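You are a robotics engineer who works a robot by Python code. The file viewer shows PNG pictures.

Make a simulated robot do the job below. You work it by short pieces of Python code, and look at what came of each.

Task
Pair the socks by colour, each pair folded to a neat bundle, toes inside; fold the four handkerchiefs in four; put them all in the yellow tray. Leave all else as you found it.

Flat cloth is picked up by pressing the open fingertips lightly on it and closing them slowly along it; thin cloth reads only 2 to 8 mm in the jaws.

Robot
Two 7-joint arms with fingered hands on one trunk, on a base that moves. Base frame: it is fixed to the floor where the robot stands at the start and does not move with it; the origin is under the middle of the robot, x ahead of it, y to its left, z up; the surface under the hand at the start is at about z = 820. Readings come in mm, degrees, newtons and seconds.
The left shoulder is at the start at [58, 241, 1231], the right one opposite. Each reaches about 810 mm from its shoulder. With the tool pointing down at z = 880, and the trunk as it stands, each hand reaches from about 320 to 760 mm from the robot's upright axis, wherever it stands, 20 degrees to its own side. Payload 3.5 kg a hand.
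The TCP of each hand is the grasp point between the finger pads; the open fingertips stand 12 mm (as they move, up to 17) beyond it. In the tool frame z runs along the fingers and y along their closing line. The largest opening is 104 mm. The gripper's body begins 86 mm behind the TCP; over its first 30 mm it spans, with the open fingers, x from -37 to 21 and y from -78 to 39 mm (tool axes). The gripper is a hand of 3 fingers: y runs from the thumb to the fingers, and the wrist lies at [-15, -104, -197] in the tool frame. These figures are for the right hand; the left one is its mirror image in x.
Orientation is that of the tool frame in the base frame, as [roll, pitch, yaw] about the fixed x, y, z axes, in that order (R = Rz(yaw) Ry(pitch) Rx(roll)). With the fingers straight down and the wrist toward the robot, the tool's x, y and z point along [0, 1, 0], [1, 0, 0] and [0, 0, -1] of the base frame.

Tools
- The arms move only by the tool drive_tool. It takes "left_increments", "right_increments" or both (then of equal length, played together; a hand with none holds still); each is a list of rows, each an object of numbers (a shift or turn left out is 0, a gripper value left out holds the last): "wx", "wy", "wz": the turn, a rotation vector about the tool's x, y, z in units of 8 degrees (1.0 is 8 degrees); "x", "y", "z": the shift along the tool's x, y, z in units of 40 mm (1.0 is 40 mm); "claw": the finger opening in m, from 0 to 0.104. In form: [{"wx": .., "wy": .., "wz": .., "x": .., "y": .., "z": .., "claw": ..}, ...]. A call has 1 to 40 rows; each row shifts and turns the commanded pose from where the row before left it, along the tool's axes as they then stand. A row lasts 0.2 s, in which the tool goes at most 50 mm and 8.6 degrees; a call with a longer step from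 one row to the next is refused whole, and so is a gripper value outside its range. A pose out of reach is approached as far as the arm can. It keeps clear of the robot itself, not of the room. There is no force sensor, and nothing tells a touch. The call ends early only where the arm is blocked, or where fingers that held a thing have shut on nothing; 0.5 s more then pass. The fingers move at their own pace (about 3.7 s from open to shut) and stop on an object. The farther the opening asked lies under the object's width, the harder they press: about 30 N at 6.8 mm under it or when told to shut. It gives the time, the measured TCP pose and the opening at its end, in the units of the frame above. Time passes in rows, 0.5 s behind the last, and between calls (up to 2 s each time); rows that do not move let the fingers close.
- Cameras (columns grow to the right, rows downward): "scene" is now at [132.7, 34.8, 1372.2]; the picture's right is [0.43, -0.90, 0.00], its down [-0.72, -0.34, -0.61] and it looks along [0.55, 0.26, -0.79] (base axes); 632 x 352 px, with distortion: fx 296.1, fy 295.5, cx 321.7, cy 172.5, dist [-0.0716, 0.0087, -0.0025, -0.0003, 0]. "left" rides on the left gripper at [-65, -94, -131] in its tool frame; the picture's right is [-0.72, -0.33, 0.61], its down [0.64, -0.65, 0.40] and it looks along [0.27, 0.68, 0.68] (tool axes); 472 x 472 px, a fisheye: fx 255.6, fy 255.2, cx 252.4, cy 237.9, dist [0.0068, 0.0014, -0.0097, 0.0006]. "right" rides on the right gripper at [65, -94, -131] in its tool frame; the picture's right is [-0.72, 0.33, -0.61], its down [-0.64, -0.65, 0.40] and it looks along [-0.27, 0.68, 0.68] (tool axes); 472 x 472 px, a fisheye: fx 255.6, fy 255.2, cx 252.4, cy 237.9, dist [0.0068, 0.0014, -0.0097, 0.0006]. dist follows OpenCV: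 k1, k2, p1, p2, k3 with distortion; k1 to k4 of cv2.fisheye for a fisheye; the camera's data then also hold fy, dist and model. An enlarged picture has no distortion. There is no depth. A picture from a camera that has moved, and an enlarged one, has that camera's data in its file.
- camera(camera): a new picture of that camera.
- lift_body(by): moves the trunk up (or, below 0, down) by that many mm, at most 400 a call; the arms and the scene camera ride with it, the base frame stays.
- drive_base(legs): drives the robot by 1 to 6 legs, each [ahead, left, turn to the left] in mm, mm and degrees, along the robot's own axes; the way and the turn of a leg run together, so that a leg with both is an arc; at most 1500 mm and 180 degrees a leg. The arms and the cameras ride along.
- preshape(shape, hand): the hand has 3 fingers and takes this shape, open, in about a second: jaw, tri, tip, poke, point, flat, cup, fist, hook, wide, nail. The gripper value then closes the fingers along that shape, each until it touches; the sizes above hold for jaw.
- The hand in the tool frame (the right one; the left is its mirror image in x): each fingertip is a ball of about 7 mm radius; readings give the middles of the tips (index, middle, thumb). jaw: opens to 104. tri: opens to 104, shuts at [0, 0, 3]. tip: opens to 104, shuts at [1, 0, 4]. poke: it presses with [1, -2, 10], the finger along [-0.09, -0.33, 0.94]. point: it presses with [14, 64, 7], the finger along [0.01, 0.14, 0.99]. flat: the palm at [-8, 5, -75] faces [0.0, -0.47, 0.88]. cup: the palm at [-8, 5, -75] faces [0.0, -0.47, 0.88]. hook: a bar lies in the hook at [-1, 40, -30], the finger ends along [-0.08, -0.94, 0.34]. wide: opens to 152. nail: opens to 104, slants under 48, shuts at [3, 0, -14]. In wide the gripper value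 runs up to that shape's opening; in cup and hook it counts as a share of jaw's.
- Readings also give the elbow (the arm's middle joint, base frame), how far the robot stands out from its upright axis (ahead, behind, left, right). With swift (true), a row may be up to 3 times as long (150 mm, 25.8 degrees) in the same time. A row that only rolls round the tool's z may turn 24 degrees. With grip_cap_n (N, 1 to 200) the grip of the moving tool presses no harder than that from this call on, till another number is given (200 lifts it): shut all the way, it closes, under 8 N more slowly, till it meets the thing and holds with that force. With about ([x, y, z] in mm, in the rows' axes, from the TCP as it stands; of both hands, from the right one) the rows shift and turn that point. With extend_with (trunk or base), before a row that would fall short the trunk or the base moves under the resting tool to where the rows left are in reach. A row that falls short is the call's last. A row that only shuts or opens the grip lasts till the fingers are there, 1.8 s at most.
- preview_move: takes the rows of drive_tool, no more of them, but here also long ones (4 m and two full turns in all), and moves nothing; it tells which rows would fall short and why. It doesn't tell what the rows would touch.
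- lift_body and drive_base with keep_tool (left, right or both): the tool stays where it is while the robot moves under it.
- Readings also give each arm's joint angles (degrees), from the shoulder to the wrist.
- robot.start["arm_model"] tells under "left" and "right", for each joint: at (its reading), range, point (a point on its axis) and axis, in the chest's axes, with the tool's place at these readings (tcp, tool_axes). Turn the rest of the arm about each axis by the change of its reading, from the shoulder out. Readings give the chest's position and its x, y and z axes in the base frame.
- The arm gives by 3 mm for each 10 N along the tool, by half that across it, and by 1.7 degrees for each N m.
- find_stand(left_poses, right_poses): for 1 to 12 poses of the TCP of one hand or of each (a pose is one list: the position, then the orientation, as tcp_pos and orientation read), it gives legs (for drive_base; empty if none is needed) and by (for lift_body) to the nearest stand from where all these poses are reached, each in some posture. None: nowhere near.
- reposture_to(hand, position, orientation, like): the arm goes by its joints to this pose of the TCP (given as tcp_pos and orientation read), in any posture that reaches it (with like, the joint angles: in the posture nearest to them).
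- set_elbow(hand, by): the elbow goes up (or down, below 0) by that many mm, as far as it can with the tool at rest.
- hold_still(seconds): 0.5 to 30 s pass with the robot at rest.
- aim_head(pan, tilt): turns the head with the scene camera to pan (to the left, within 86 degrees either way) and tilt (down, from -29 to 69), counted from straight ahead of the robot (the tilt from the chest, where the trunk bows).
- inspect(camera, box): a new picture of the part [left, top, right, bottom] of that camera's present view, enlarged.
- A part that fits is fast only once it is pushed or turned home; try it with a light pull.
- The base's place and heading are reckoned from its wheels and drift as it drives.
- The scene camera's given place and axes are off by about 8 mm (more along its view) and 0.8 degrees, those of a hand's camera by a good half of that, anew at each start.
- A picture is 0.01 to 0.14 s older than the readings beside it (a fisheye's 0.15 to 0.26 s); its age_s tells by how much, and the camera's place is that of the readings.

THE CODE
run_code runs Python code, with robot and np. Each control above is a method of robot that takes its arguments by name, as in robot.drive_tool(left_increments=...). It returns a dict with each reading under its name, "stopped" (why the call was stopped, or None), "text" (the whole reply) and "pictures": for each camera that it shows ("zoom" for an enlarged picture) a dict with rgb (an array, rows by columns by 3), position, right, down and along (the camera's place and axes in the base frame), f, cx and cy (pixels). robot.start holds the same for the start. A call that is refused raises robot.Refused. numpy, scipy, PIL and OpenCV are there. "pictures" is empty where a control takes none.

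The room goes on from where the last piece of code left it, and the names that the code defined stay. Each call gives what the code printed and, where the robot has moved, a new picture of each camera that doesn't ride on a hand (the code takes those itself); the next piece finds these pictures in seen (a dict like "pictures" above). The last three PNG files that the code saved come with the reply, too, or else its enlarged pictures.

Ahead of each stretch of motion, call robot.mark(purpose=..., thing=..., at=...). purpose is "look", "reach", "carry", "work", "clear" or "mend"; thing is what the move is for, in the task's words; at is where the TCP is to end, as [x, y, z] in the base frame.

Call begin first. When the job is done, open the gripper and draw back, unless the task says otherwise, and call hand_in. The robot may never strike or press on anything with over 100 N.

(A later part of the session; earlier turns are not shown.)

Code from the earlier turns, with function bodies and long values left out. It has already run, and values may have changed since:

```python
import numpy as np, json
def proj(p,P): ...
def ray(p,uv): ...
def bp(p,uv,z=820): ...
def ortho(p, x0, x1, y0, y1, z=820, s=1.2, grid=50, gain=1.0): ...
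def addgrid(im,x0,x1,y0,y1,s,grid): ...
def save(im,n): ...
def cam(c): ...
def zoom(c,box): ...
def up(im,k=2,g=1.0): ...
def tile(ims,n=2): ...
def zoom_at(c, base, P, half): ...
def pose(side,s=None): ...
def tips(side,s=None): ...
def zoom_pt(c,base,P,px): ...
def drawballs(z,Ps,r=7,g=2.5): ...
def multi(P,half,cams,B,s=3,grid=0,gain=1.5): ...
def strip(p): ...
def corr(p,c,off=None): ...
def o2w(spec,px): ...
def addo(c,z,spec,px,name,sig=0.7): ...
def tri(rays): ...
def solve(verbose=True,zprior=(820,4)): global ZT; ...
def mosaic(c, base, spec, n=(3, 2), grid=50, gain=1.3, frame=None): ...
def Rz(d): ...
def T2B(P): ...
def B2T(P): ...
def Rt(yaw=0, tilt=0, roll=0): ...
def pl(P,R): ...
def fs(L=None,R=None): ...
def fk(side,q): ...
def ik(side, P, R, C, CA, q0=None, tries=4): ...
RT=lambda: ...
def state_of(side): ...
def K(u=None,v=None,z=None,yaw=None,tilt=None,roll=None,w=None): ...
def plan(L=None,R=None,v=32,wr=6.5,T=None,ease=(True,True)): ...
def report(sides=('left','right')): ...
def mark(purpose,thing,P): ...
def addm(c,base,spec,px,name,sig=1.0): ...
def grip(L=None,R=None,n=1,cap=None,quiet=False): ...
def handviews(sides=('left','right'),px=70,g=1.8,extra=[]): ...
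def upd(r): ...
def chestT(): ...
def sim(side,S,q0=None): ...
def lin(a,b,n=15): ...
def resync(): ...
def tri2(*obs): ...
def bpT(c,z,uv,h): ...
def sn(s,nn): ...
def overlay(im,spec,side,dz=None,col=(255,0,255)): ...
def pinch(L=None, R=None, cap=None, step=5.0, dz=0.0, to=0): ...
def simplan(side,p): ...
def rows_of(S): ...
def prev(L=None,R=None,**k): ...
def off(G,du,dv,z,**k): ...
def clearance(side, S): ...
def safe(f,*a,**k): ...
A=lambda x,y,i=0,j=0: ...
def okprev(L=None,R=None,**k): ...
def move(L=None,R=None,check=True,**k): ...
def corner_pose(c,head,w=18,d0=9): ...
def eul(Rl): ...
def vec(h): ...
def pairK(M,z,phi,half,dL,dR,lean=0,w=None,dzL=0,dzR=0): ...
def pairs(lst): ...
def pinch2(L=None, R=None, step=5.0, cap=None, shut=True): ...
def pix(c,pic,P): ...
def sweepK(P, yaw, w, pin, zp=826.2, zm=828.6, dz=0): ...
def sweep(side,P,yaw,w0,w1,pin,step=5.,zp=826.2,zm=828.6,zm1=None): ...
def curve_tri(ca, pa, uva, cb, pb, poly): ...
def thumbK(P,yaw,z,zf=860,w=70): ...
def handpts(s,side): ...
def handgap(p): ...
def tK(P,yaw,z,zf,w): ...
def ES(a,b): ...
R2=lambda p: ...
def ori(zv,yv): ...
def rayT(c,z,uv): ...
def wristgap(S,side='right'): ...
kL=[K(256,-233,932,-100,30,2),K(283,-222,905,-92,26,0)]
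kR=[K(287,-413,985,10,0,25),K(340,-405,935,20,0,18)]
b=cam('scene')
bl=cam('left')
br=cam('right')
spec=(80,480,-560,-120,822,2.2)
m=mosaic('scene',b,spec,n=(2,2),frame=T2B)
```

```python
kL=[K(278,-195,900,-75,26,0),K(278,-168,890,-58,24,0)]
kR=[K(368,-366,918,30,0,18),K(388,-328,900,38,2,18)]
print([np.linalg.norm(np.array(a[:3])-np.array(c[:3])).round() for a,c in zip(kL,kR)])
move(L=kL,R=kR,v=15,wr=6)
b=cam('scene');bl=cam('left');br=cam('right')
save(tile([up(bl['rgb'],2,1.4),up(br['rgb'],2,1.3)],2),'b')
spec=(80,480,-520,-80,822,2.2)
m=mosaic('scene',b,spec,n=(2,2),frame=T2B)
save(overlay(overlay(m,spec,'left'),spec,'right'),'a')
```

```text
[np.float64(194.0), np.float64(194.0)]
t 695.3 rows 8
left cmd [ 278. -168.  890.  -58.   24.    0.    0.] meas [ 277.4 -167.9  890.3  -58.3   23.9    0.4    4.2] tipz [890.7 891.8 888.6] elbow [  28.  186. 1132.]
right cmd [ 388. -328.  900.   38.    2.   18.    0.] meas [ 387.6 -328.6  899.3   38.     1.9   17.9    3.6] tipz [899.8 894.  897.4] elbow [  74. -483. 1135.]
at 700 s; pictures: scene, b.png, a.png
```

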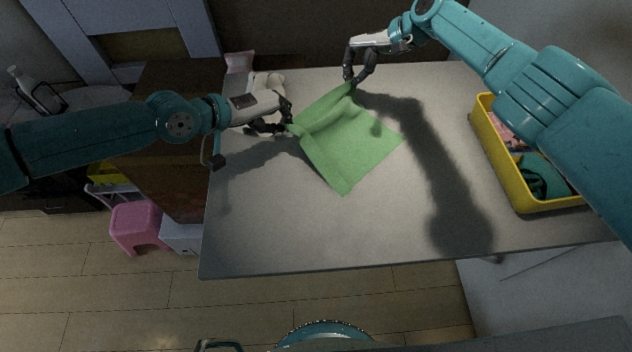

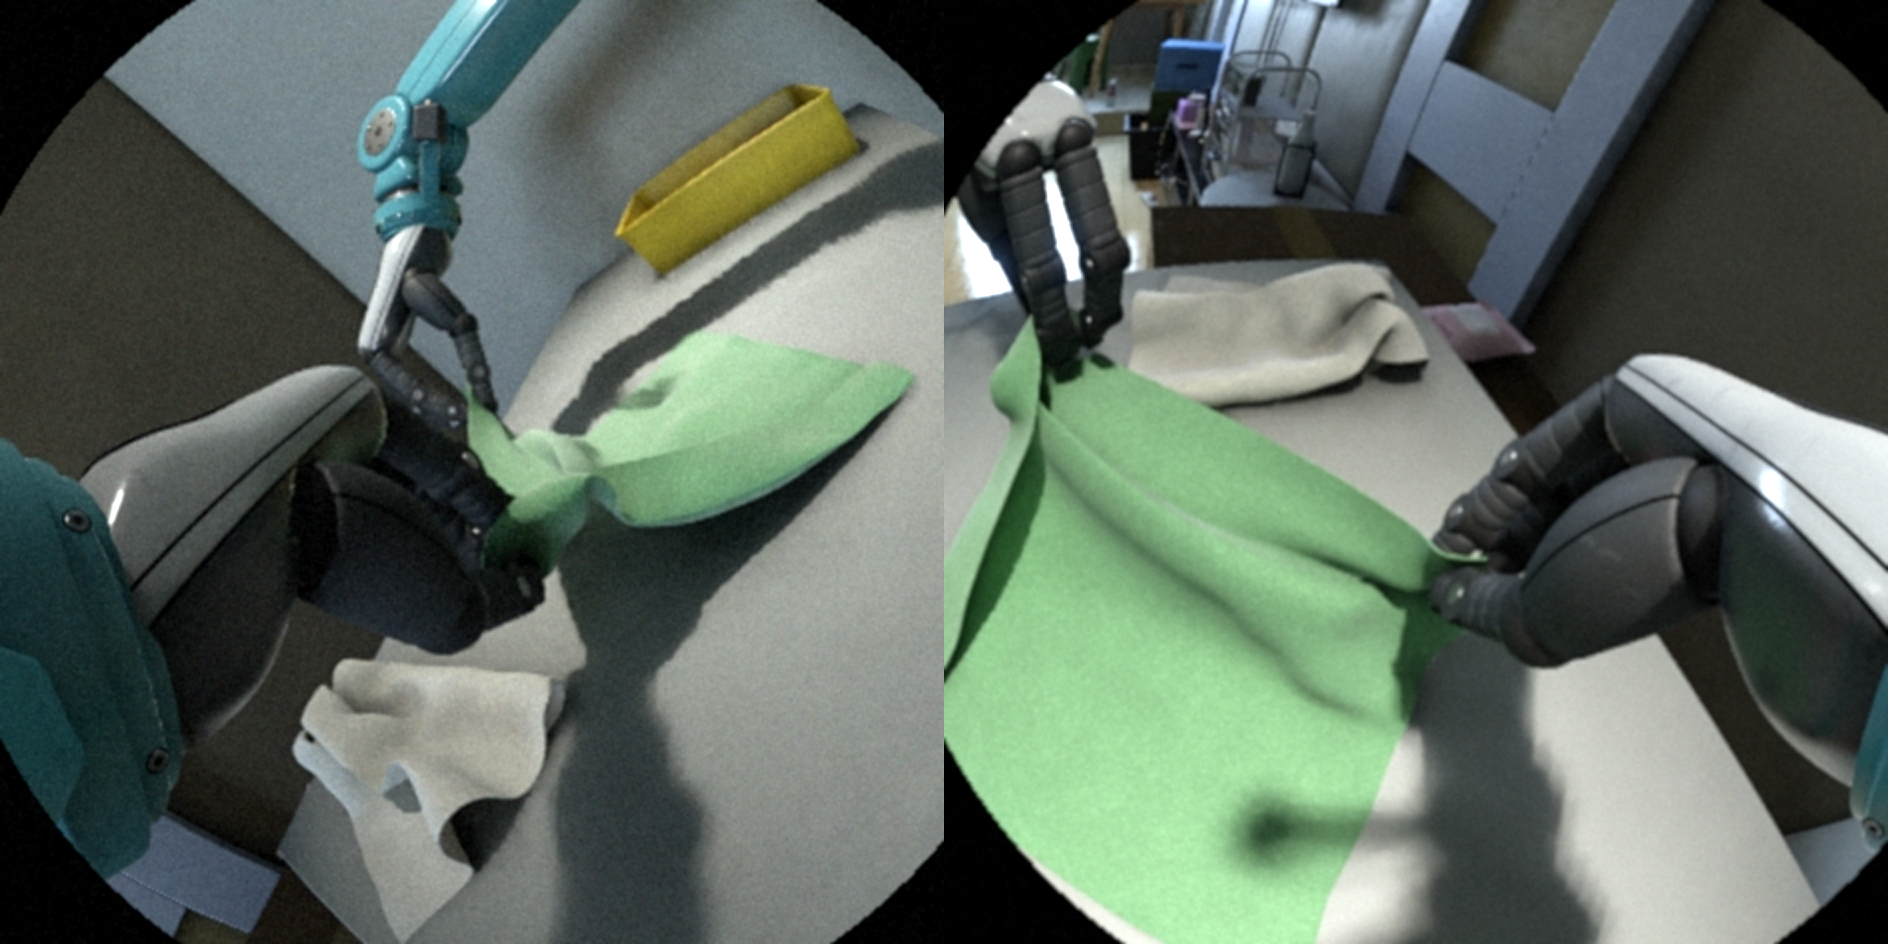

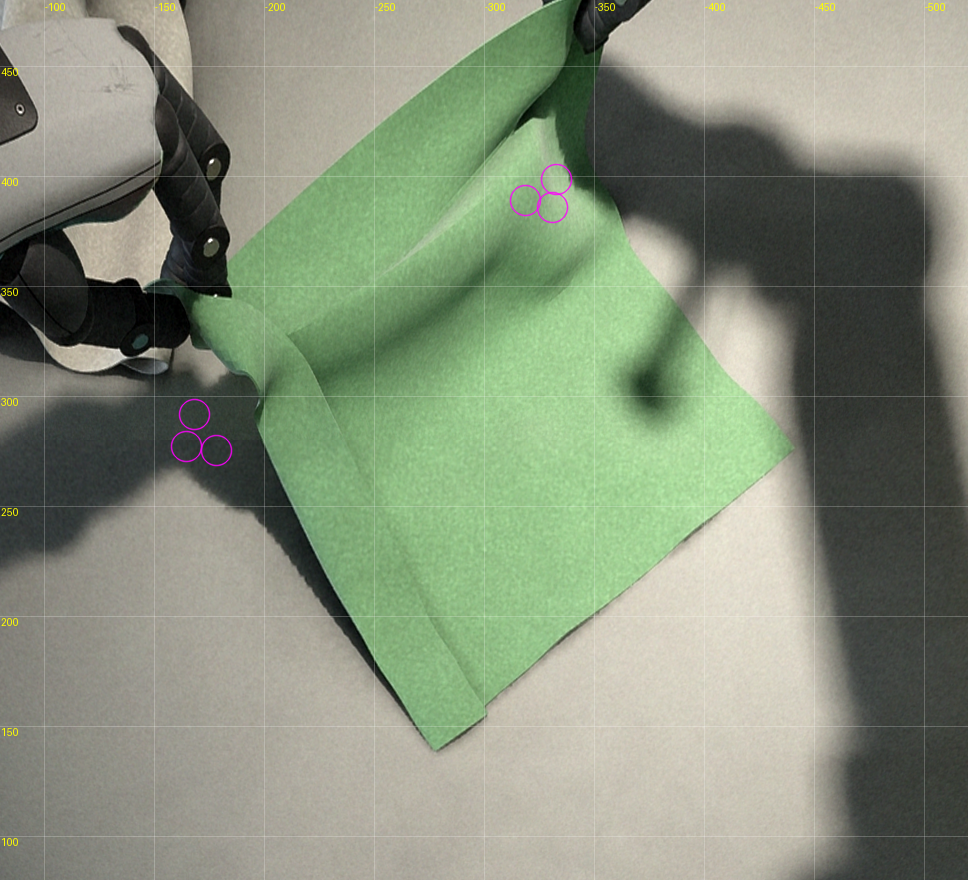

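```python
kL=[K(290,-205,897,-68,24,0),K(298,-238,897,-72,22,0)]
kR=[K(395,-368,882,33,3,14),K(400,-398,842,28,6,10)]
print([np.linalg.norm(np.array(a[:3])-np.array(c[:3])).round() for a,c in zip(kL,kR)])
mark('mend','green handkerchief',[400,-398,842])
move(L=kL,R=kR,v=14,wr=6)
b=cam('scene');bl=cam('left');br=cam('right')
save(tile([up(bl['rgb'],2,1.4),up(br['rgb'],2,1.3)],2),'b')
spec=(80,480,-520,-80,822,2.2)
m=mosaic('scene',b,spec,n=(2,2),frame=T2B)
save(overlay(overlay(m,spec,'left'),spec,'right'),'a')
```

```text
[np.float64(194.0), np.float64(198.0)]
t 702.1 rows 9
left cmd [ 298. -238.  897.  -72.   22.    0.    0.] meas [ 297.2 -238.1  896.7  -72.1   22.1    0.2    4.2] tipz [896.9 897.9 895.1] elbow [  52.  107. 1103.]
right cmd [ 400. -398.  842.   28.    6.   10.    0.] meas [ 400.  -398.8  842.4   27.9    6.     9.7    3.6] tipz [842.3 839.  840.4] elbow [  46. -536. 1095.]
at 702 s; pictures: scene, b.png, a.png
```

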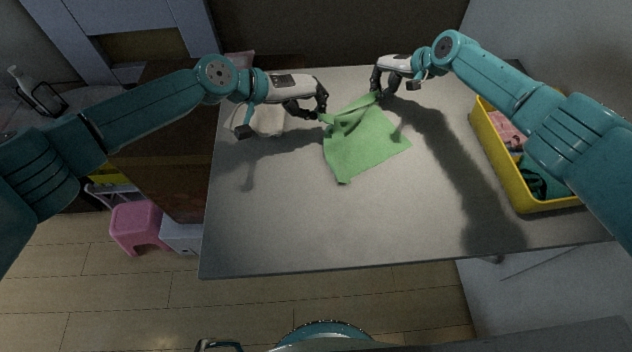

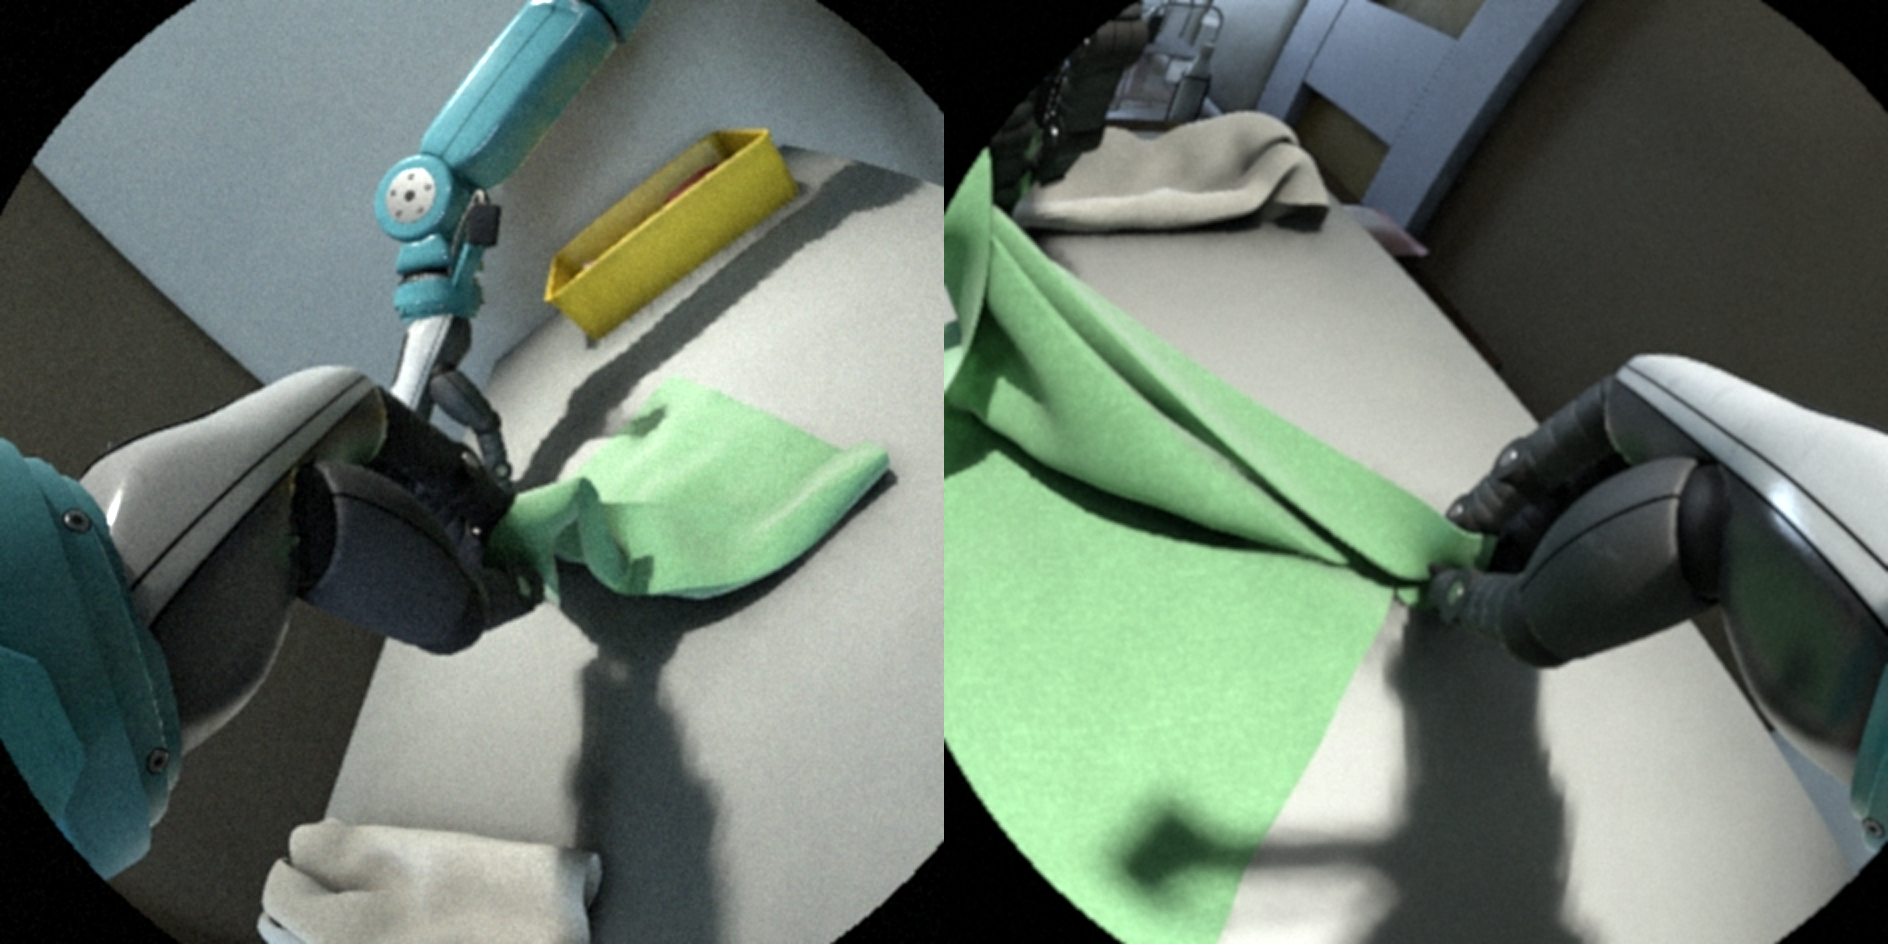

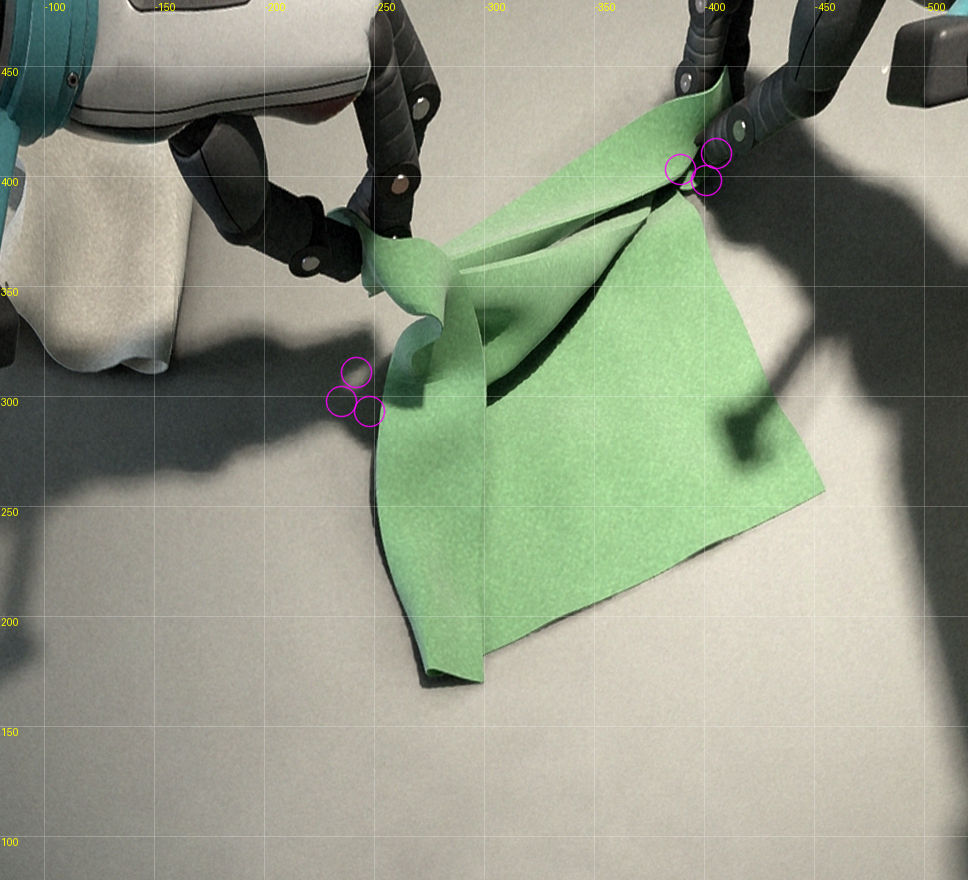

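```python
mark('clear','green handkerchief',[395,-405,880])
pinch2(R=(-0.5,30),step=8)
kL=[K(292,-240,915,-62,18,-5),K(272,-245,965,-40,8,-18),K(245,-250,1012,-15,0,-30)]
kR=[K(392,-410,885,24,4,14,34),K(300,-420,915,12,0,35,34),K(195,-400,890,0,0,60,34)]
p=plan(L=kL,R=kR,v=22,wr=6);print(wristgap(p['right'][1]),handgap(p).min())
mark('reach','green handkerchief',[195,-320,860])
move(L=kL,R=kR,v=[16,26,26],wr=6)
b=cam('scene');bl=cam('left');br=cam('right')
save(tile([up(bl['rgb'],2,1.4),up(br['rgb'],2,1.3)],2),'b')
save(up(zoom('scene',[270,50,470,230])['rgb'],2,1.4),'a')
```

```text
t 703.5
right cmd [ 406.6 -394.5  842.    28.     6.    10.    30. ] meas [ 406.4 -395.2  842.2   27.9    6.     9.8   29.6] tipz [842.  839.3 837.5] elbow [  52. -522. 1099.]
[112. 123. 134. 140. 141. 138. 133. 125. 114. 100.  80.  60.  44.  35.] 104.0
t 707.0 rows 14
left cmd [ 245. -250. 1012.  -15.    0.  -30.    0.] meas [ 245.  -249.2 1012.   -14.9   -0.   -29.9    4.2] tipz [1013.2 1005.2 1011.3] elbow [  71.  139. 1236.]
right cmd [ 195. -400.  890.    0.    0.   60.   34.] meas [ 195.1 -400.   889.5   -0.2    0.1   59.9   34.2] tipz [892.7 878.5 887.2] elbow [-145. -699. 1068.]
at 708 s; pictures: scene, b.png, a.png
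```

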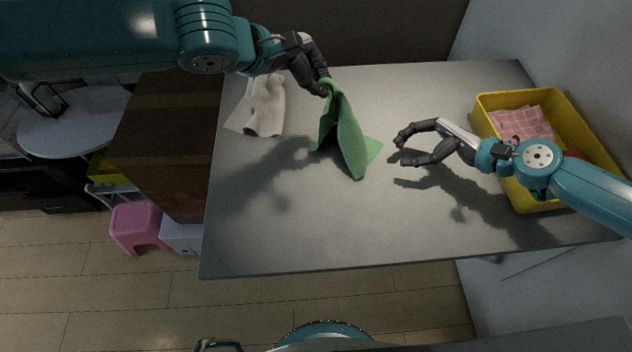

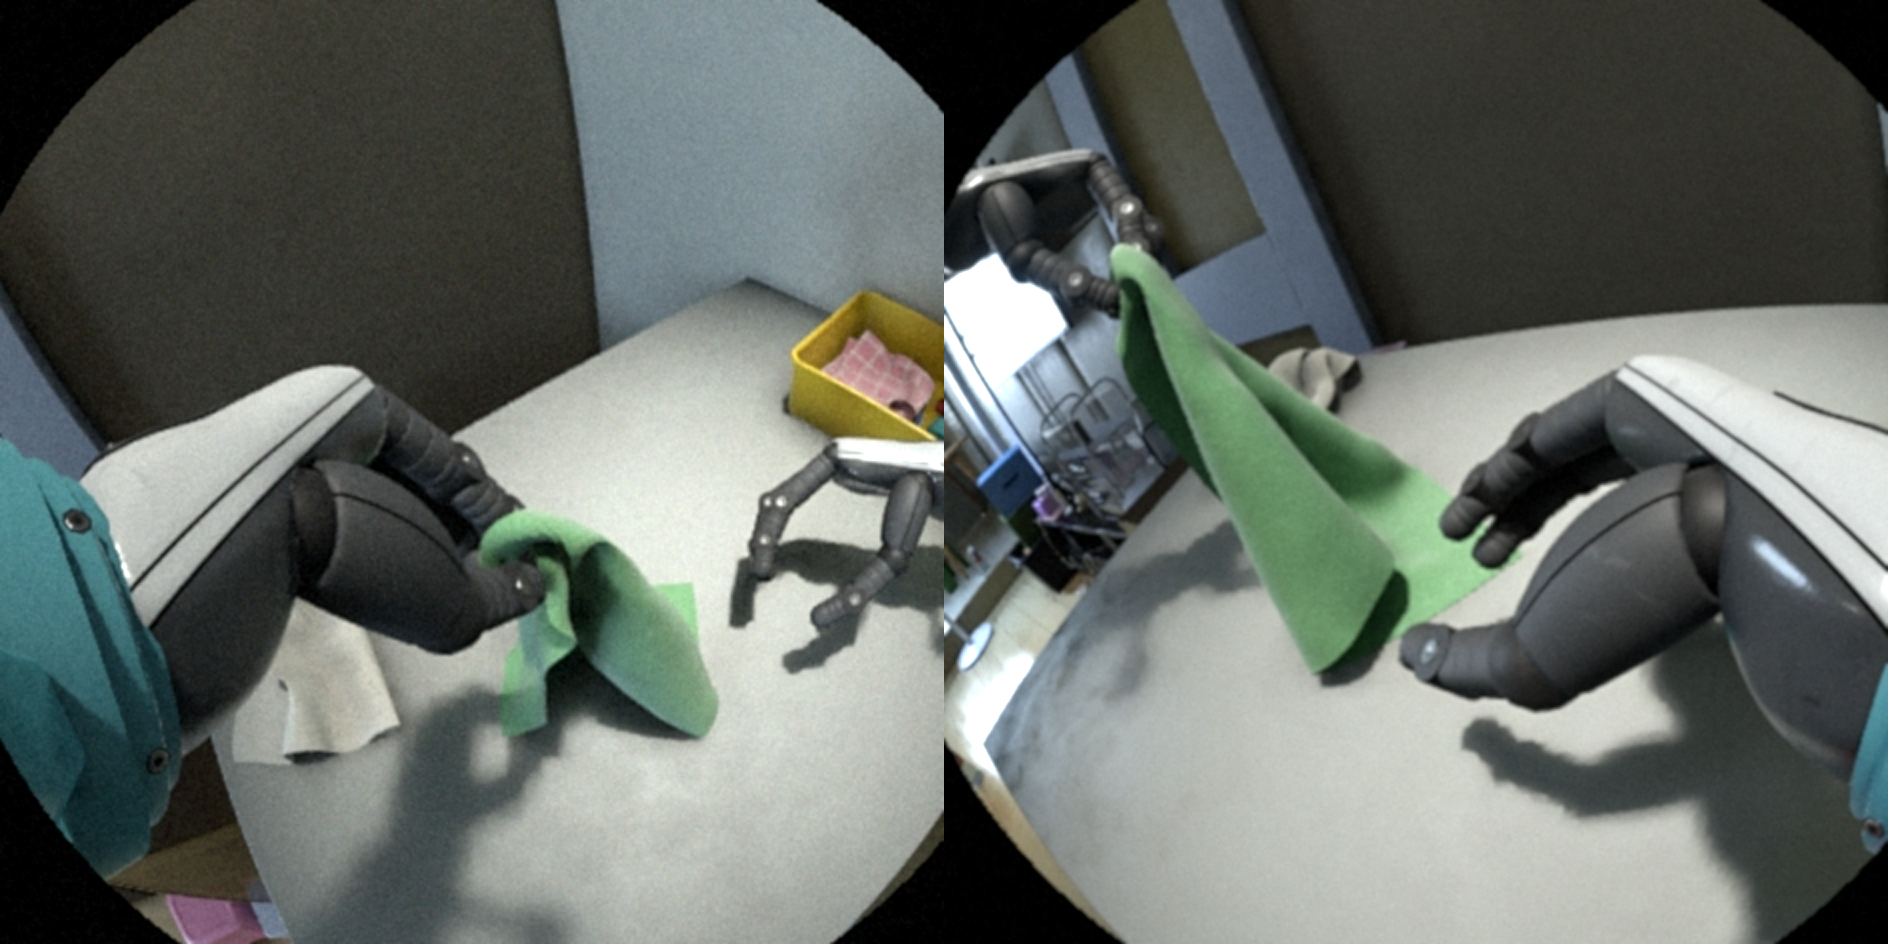

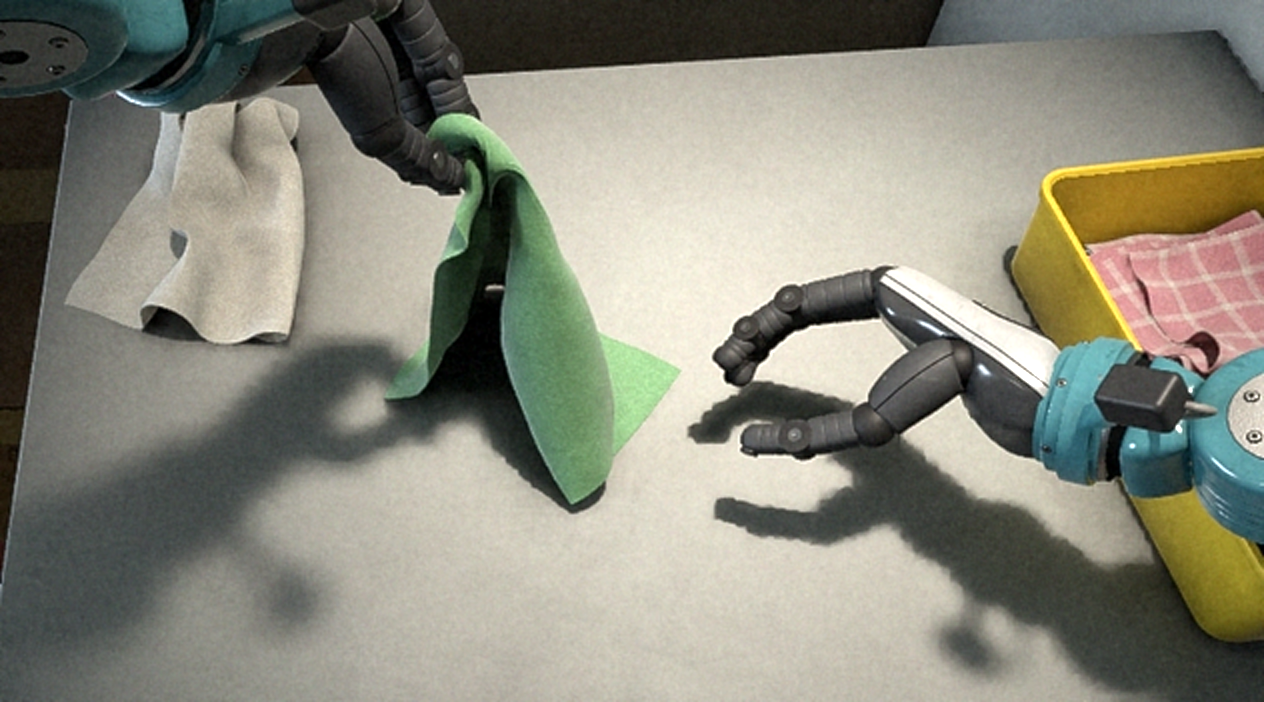

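```python
zr=zoom_at('right',br,T2B([205,-330,855]),55);zs=zoom_at('scene',b,T2B([205,-330,855]),60);zl=zoom_at('left',bl,T2B([205,-330,855]),65)
save(tile([up(zr['rgb'],2,1.3),up(zl['rgb'],2,1.3)],2),'b');save(up(zs['rgb'],2,1.3),'a')
```

```text
at 708 s; pictures: b.png, a.png
```

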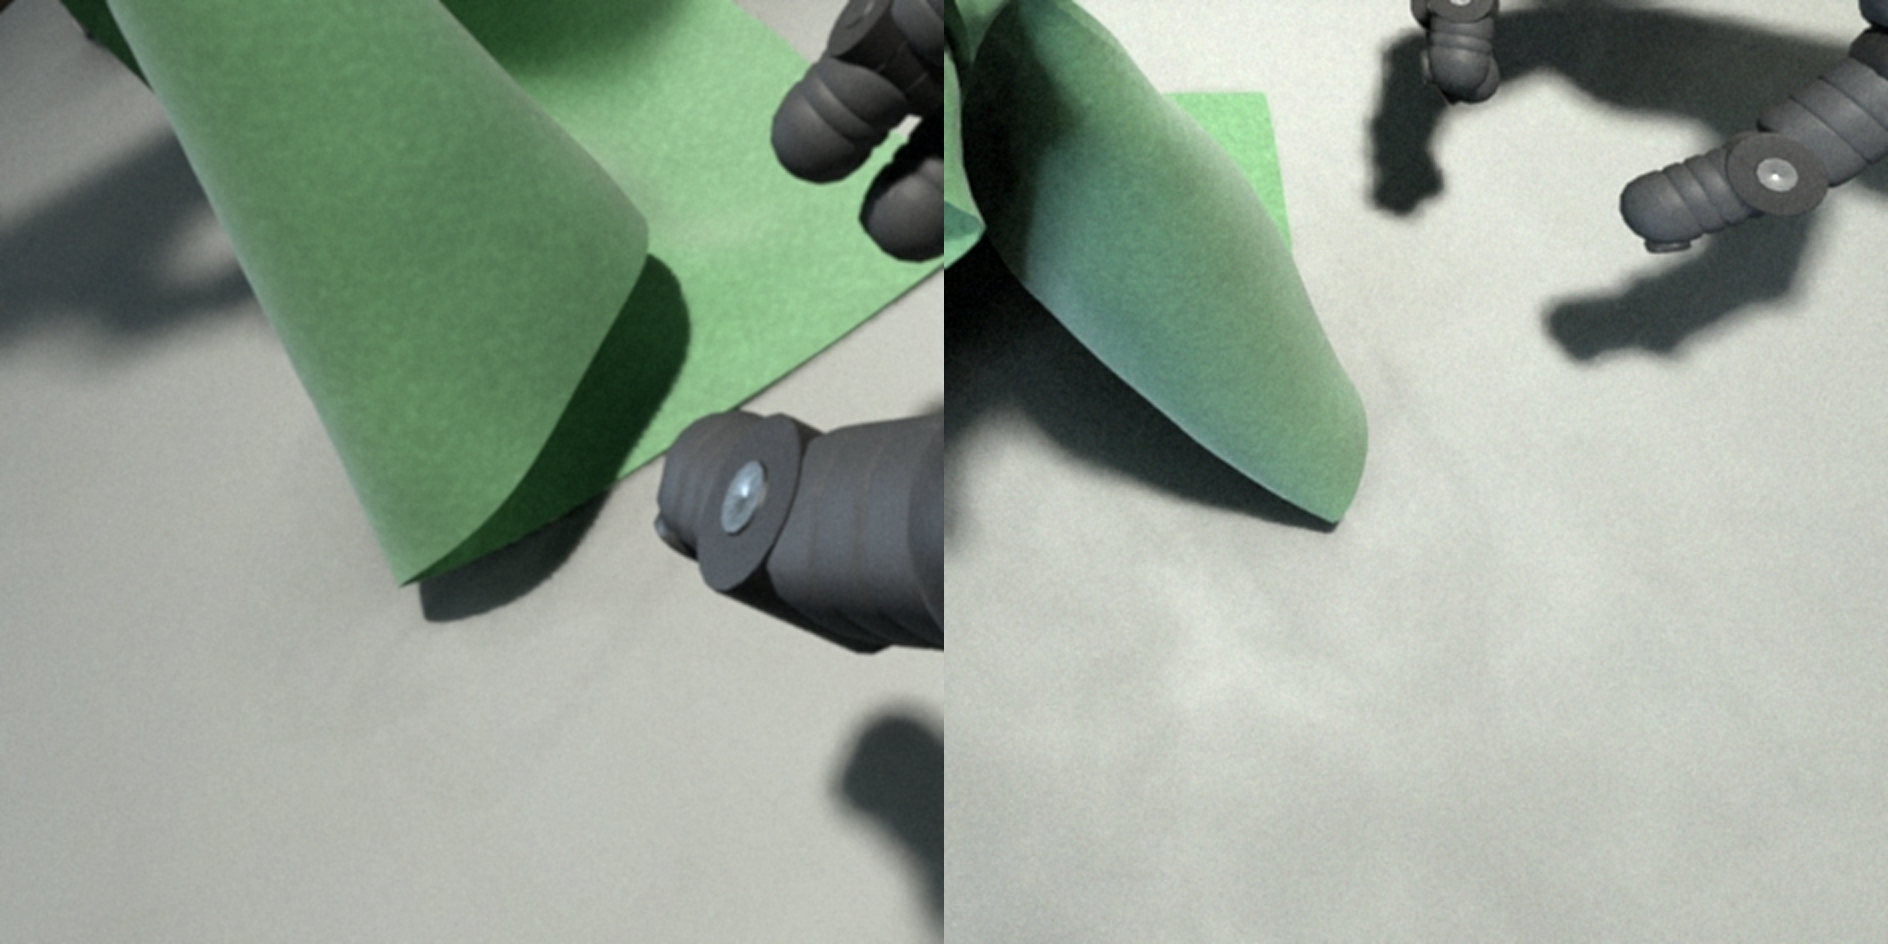

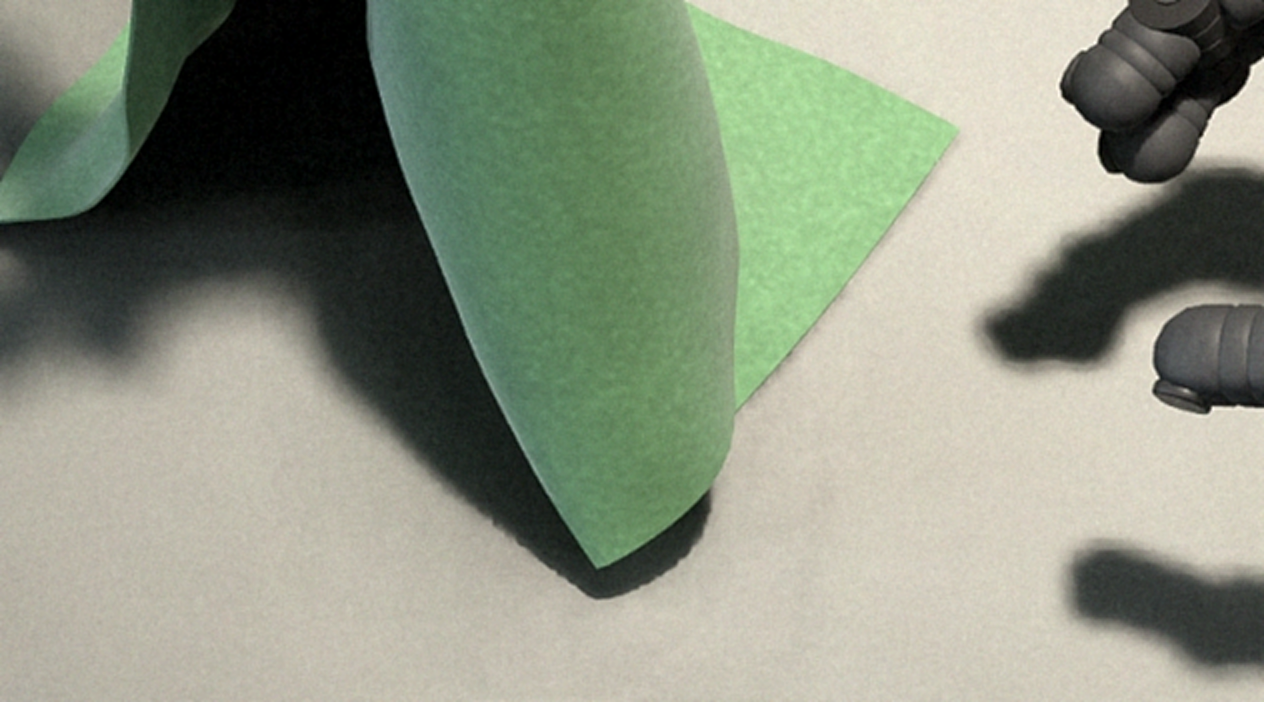

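```python
print('fold end',tri2(('right',zr,(200,292.5)),('scene',zs,(299,284)),('left',zl,R2((1335,522)))))
print('C2',bpT('scene',zs,(480,65),822))
poly=np.array([(598,568),(640,543),(690,508),(715,478),(730,450),(735,420),(736,340),(738,260),(725,160),(690,5)])/2
for p in[(460,545),(520,483),(570,400),(610,325),(645,258),(645,220),(600,165),(520,85)]: print(p,curve_tri('right',zr,np.array(p)/2,'scene',zs,poly))
```

```text
fold end (array([ 174.9, -310.4,  829.8]), np.float64(0.5))
C2 [[ 264.8 -390.8  822. ]]
(460, 545) (array([ 179.5, -325.9,  839.3]), np.float64(0.0))
(520, 483) (array([ 189.4, -333.9,  842.8]), np.float64(0.0))
(570, 400) (array([ 203.9, -336.8,  844.7]), np.float64(0.1))
(610, 325) (array([ 217.2, -339. ,  846.9]), np.float64(0.1))
(645, 258) (array([ 230.5, -340.2,  848.3]), np.float64(0.2))
(645, 220) (array([ 235.7, -339.7,  852.5]), np.float64(0.0))
(600, 165) (array([ 236.2, -336.6,  866.1]), np.float64(0.2))
(520, 85) (array([ 234.2, -331.6,  886.5]), np.float64(0.2))
at 708 s; pictures: none, as the robot has not moved
```

```python
mark('mend','green handkerchief',[272,-262,1042])
move(L=[K(258,-255,1030,-50,0,-20),K(272,-262,1042,-88,0,-8)],R=[K(192,-405,895,0,0,62),K(190,-408,900,0,0,64)],v=16,wr=6.5)
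b=cam('scene');bl=cam('left');br=cam('right')
save(tile([up(bl['rgb'],2,1.4),up(br['rgb'],2,1.3)],2),'b')
save(up(zoom('scene',[270,50,470,230])['rgb'],2,1.4),'a')
```

```text
t 710.9 rows 14
left cmd [ 272. -262. 1042.  -88.    0.   -8.    0.] meas [ 270.7 -261.7 1041.5  -88.    -0.    -8.1    4.2] tipz [1039.8 1037.7 1041. ] elbow [  92.   20. 1223.]
right cmd [ 190. -408.  900.    0.    0.   64.   34.] meas [ 190.1 -407.8  899.5   -0.2    0.1   63.9   34.2] tipz [903.2 888.3 897.3] elbow [-160. -697. 1058.]
at 711 s; pictures: scene, b.png, a.png
```

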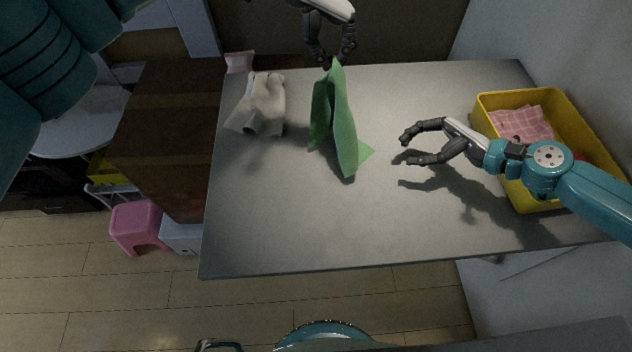

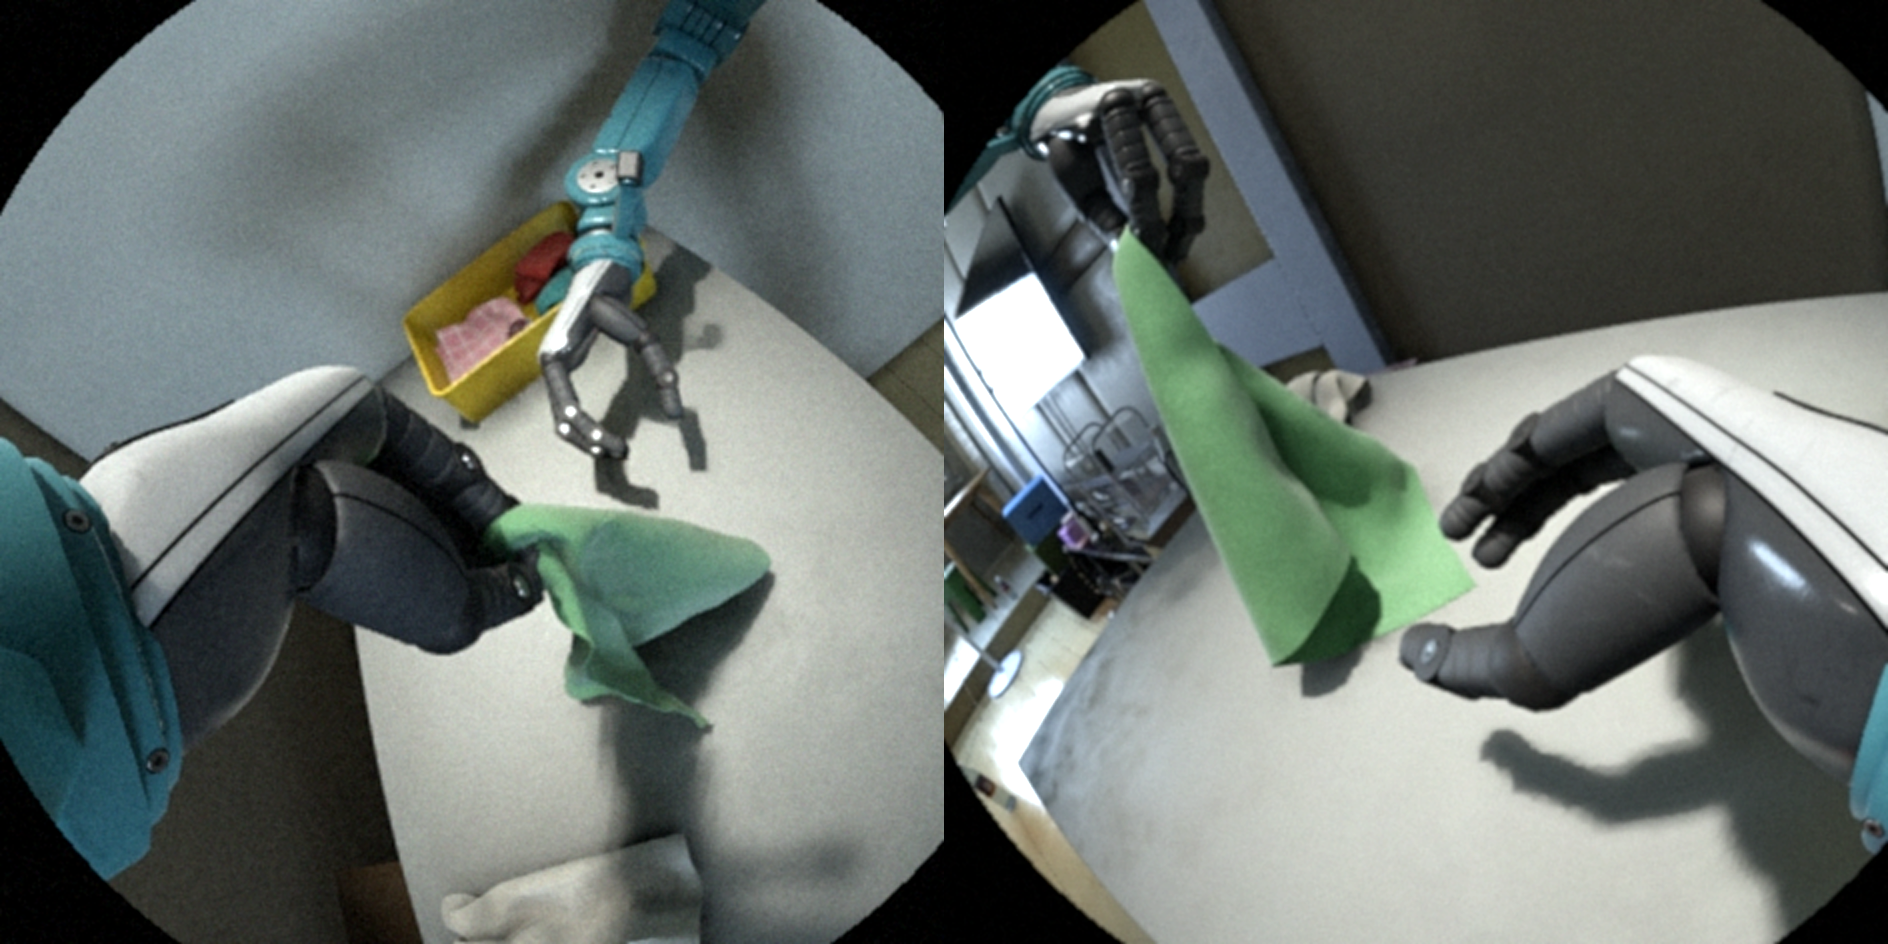

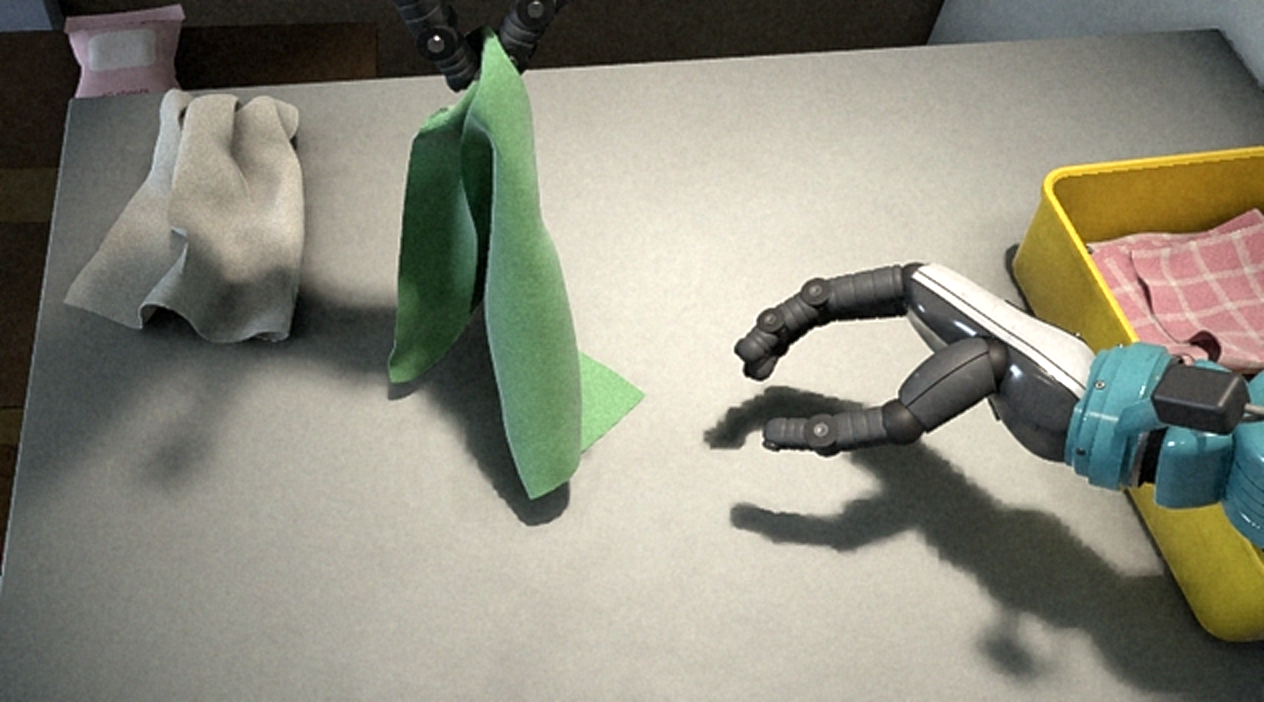

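```python
zr=zoom_at('right',br,T2B([235,-305,875]),65);zs=zoom_at('scene',b,T2B([225,-300,875]),70);zl=zoom_at('left',bl,T2B([245,-270,880]),80)
save(tile([up(zr['rgb'],2,1.5),up(zl['rgb'],2,1.4)],2),'b');save(up(zs['rgb'],2,1.3),'a')
```

```text
at 711 s; pictures: b.png, a.png
```

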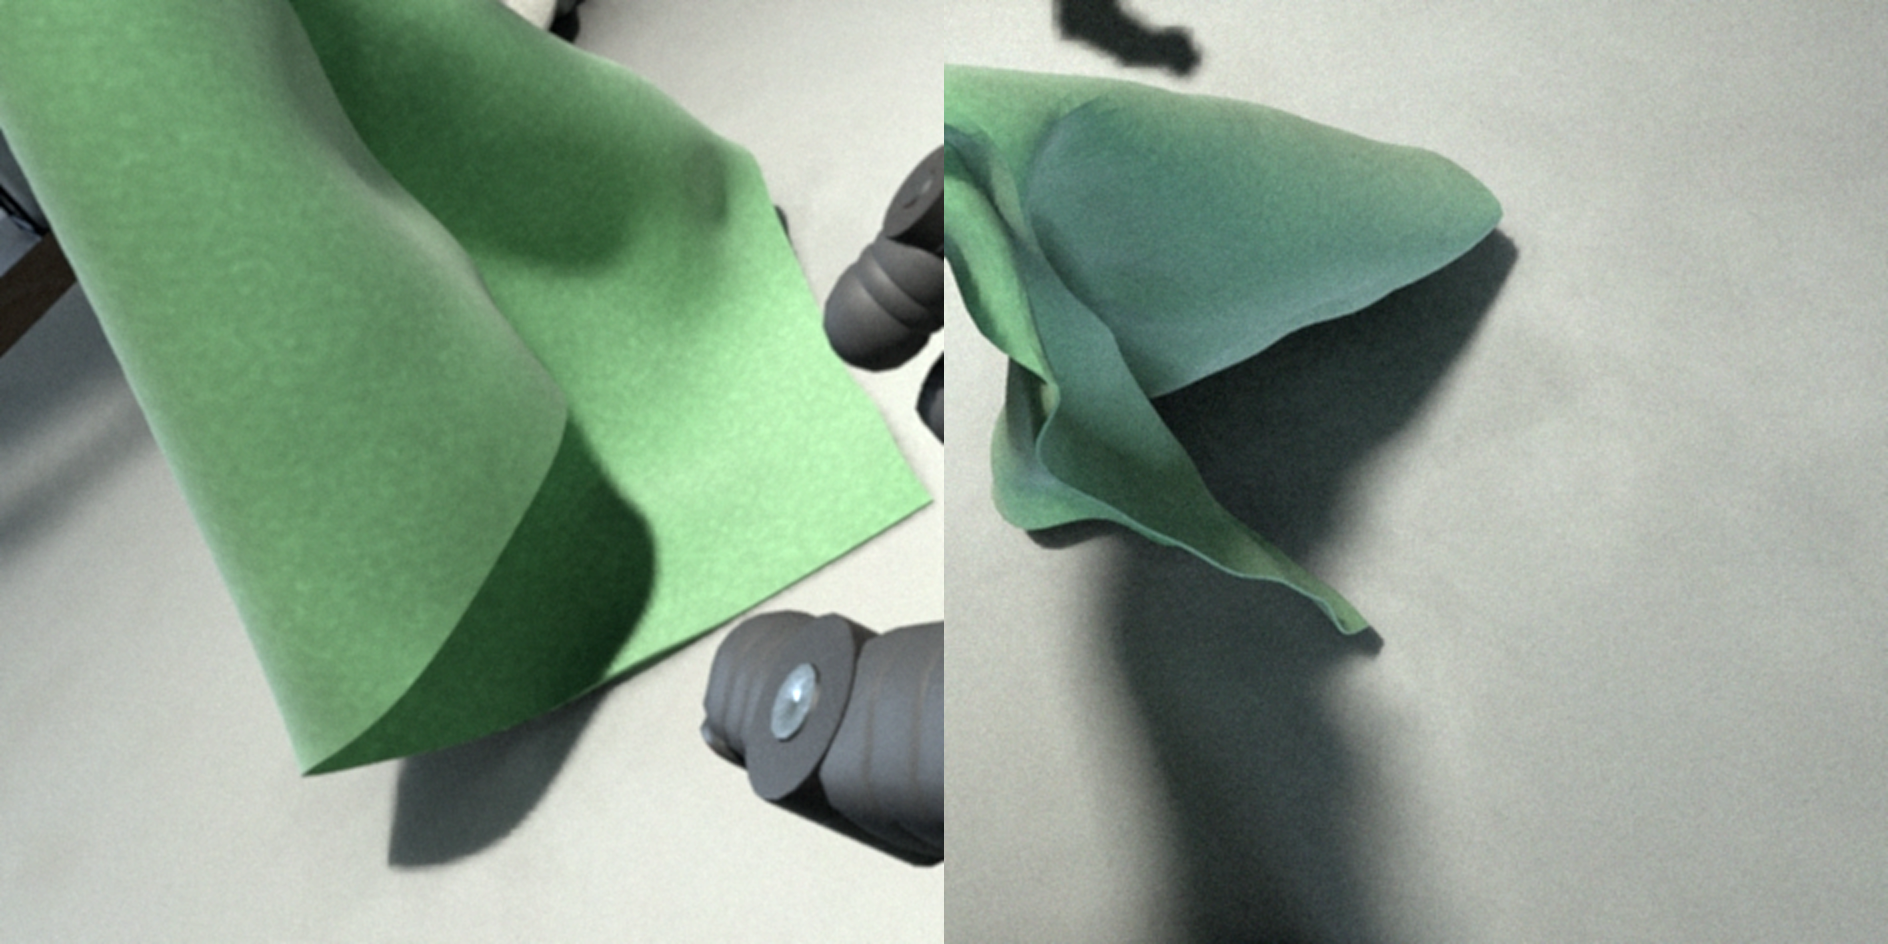

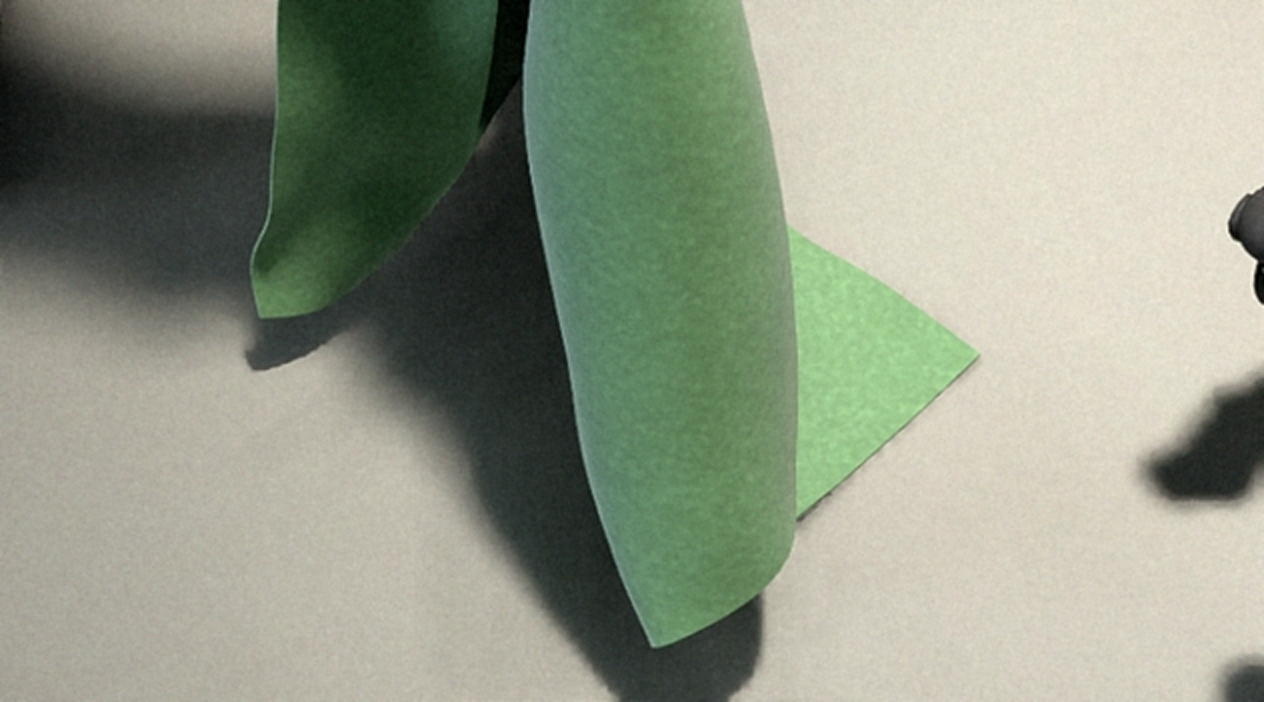

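```python
mark('mend','green handkerchief',[262,-275,1108])
move(L=[K(268,-266,1085,-50,-3,-6),K(262,-275,1108,8,-8,-4)],v=16,wr=6.5)
b=cam('scene');bl=cam('left');br=cam('right')
save(tile([up(bl['rgb'],2,1.4),up(br['rgb'],2,1.3)],2),'b')
save(up(zoom('scene',[260,30,460,210])['rgb'],2,1.4),'a')
```

```text
t 714.8 rows 17
left cmd [ 262. -275. 1108.    8.   -8.   -4.    0.] meas [ 260.8 -274.4 1107.2    8.1   -8.    -3.9    4.2] tipz [1104.1 1104.  1106.3] elbow [  62.   -7. 1357.]
at 716 s; pictures: scene, b.png, a.png
```

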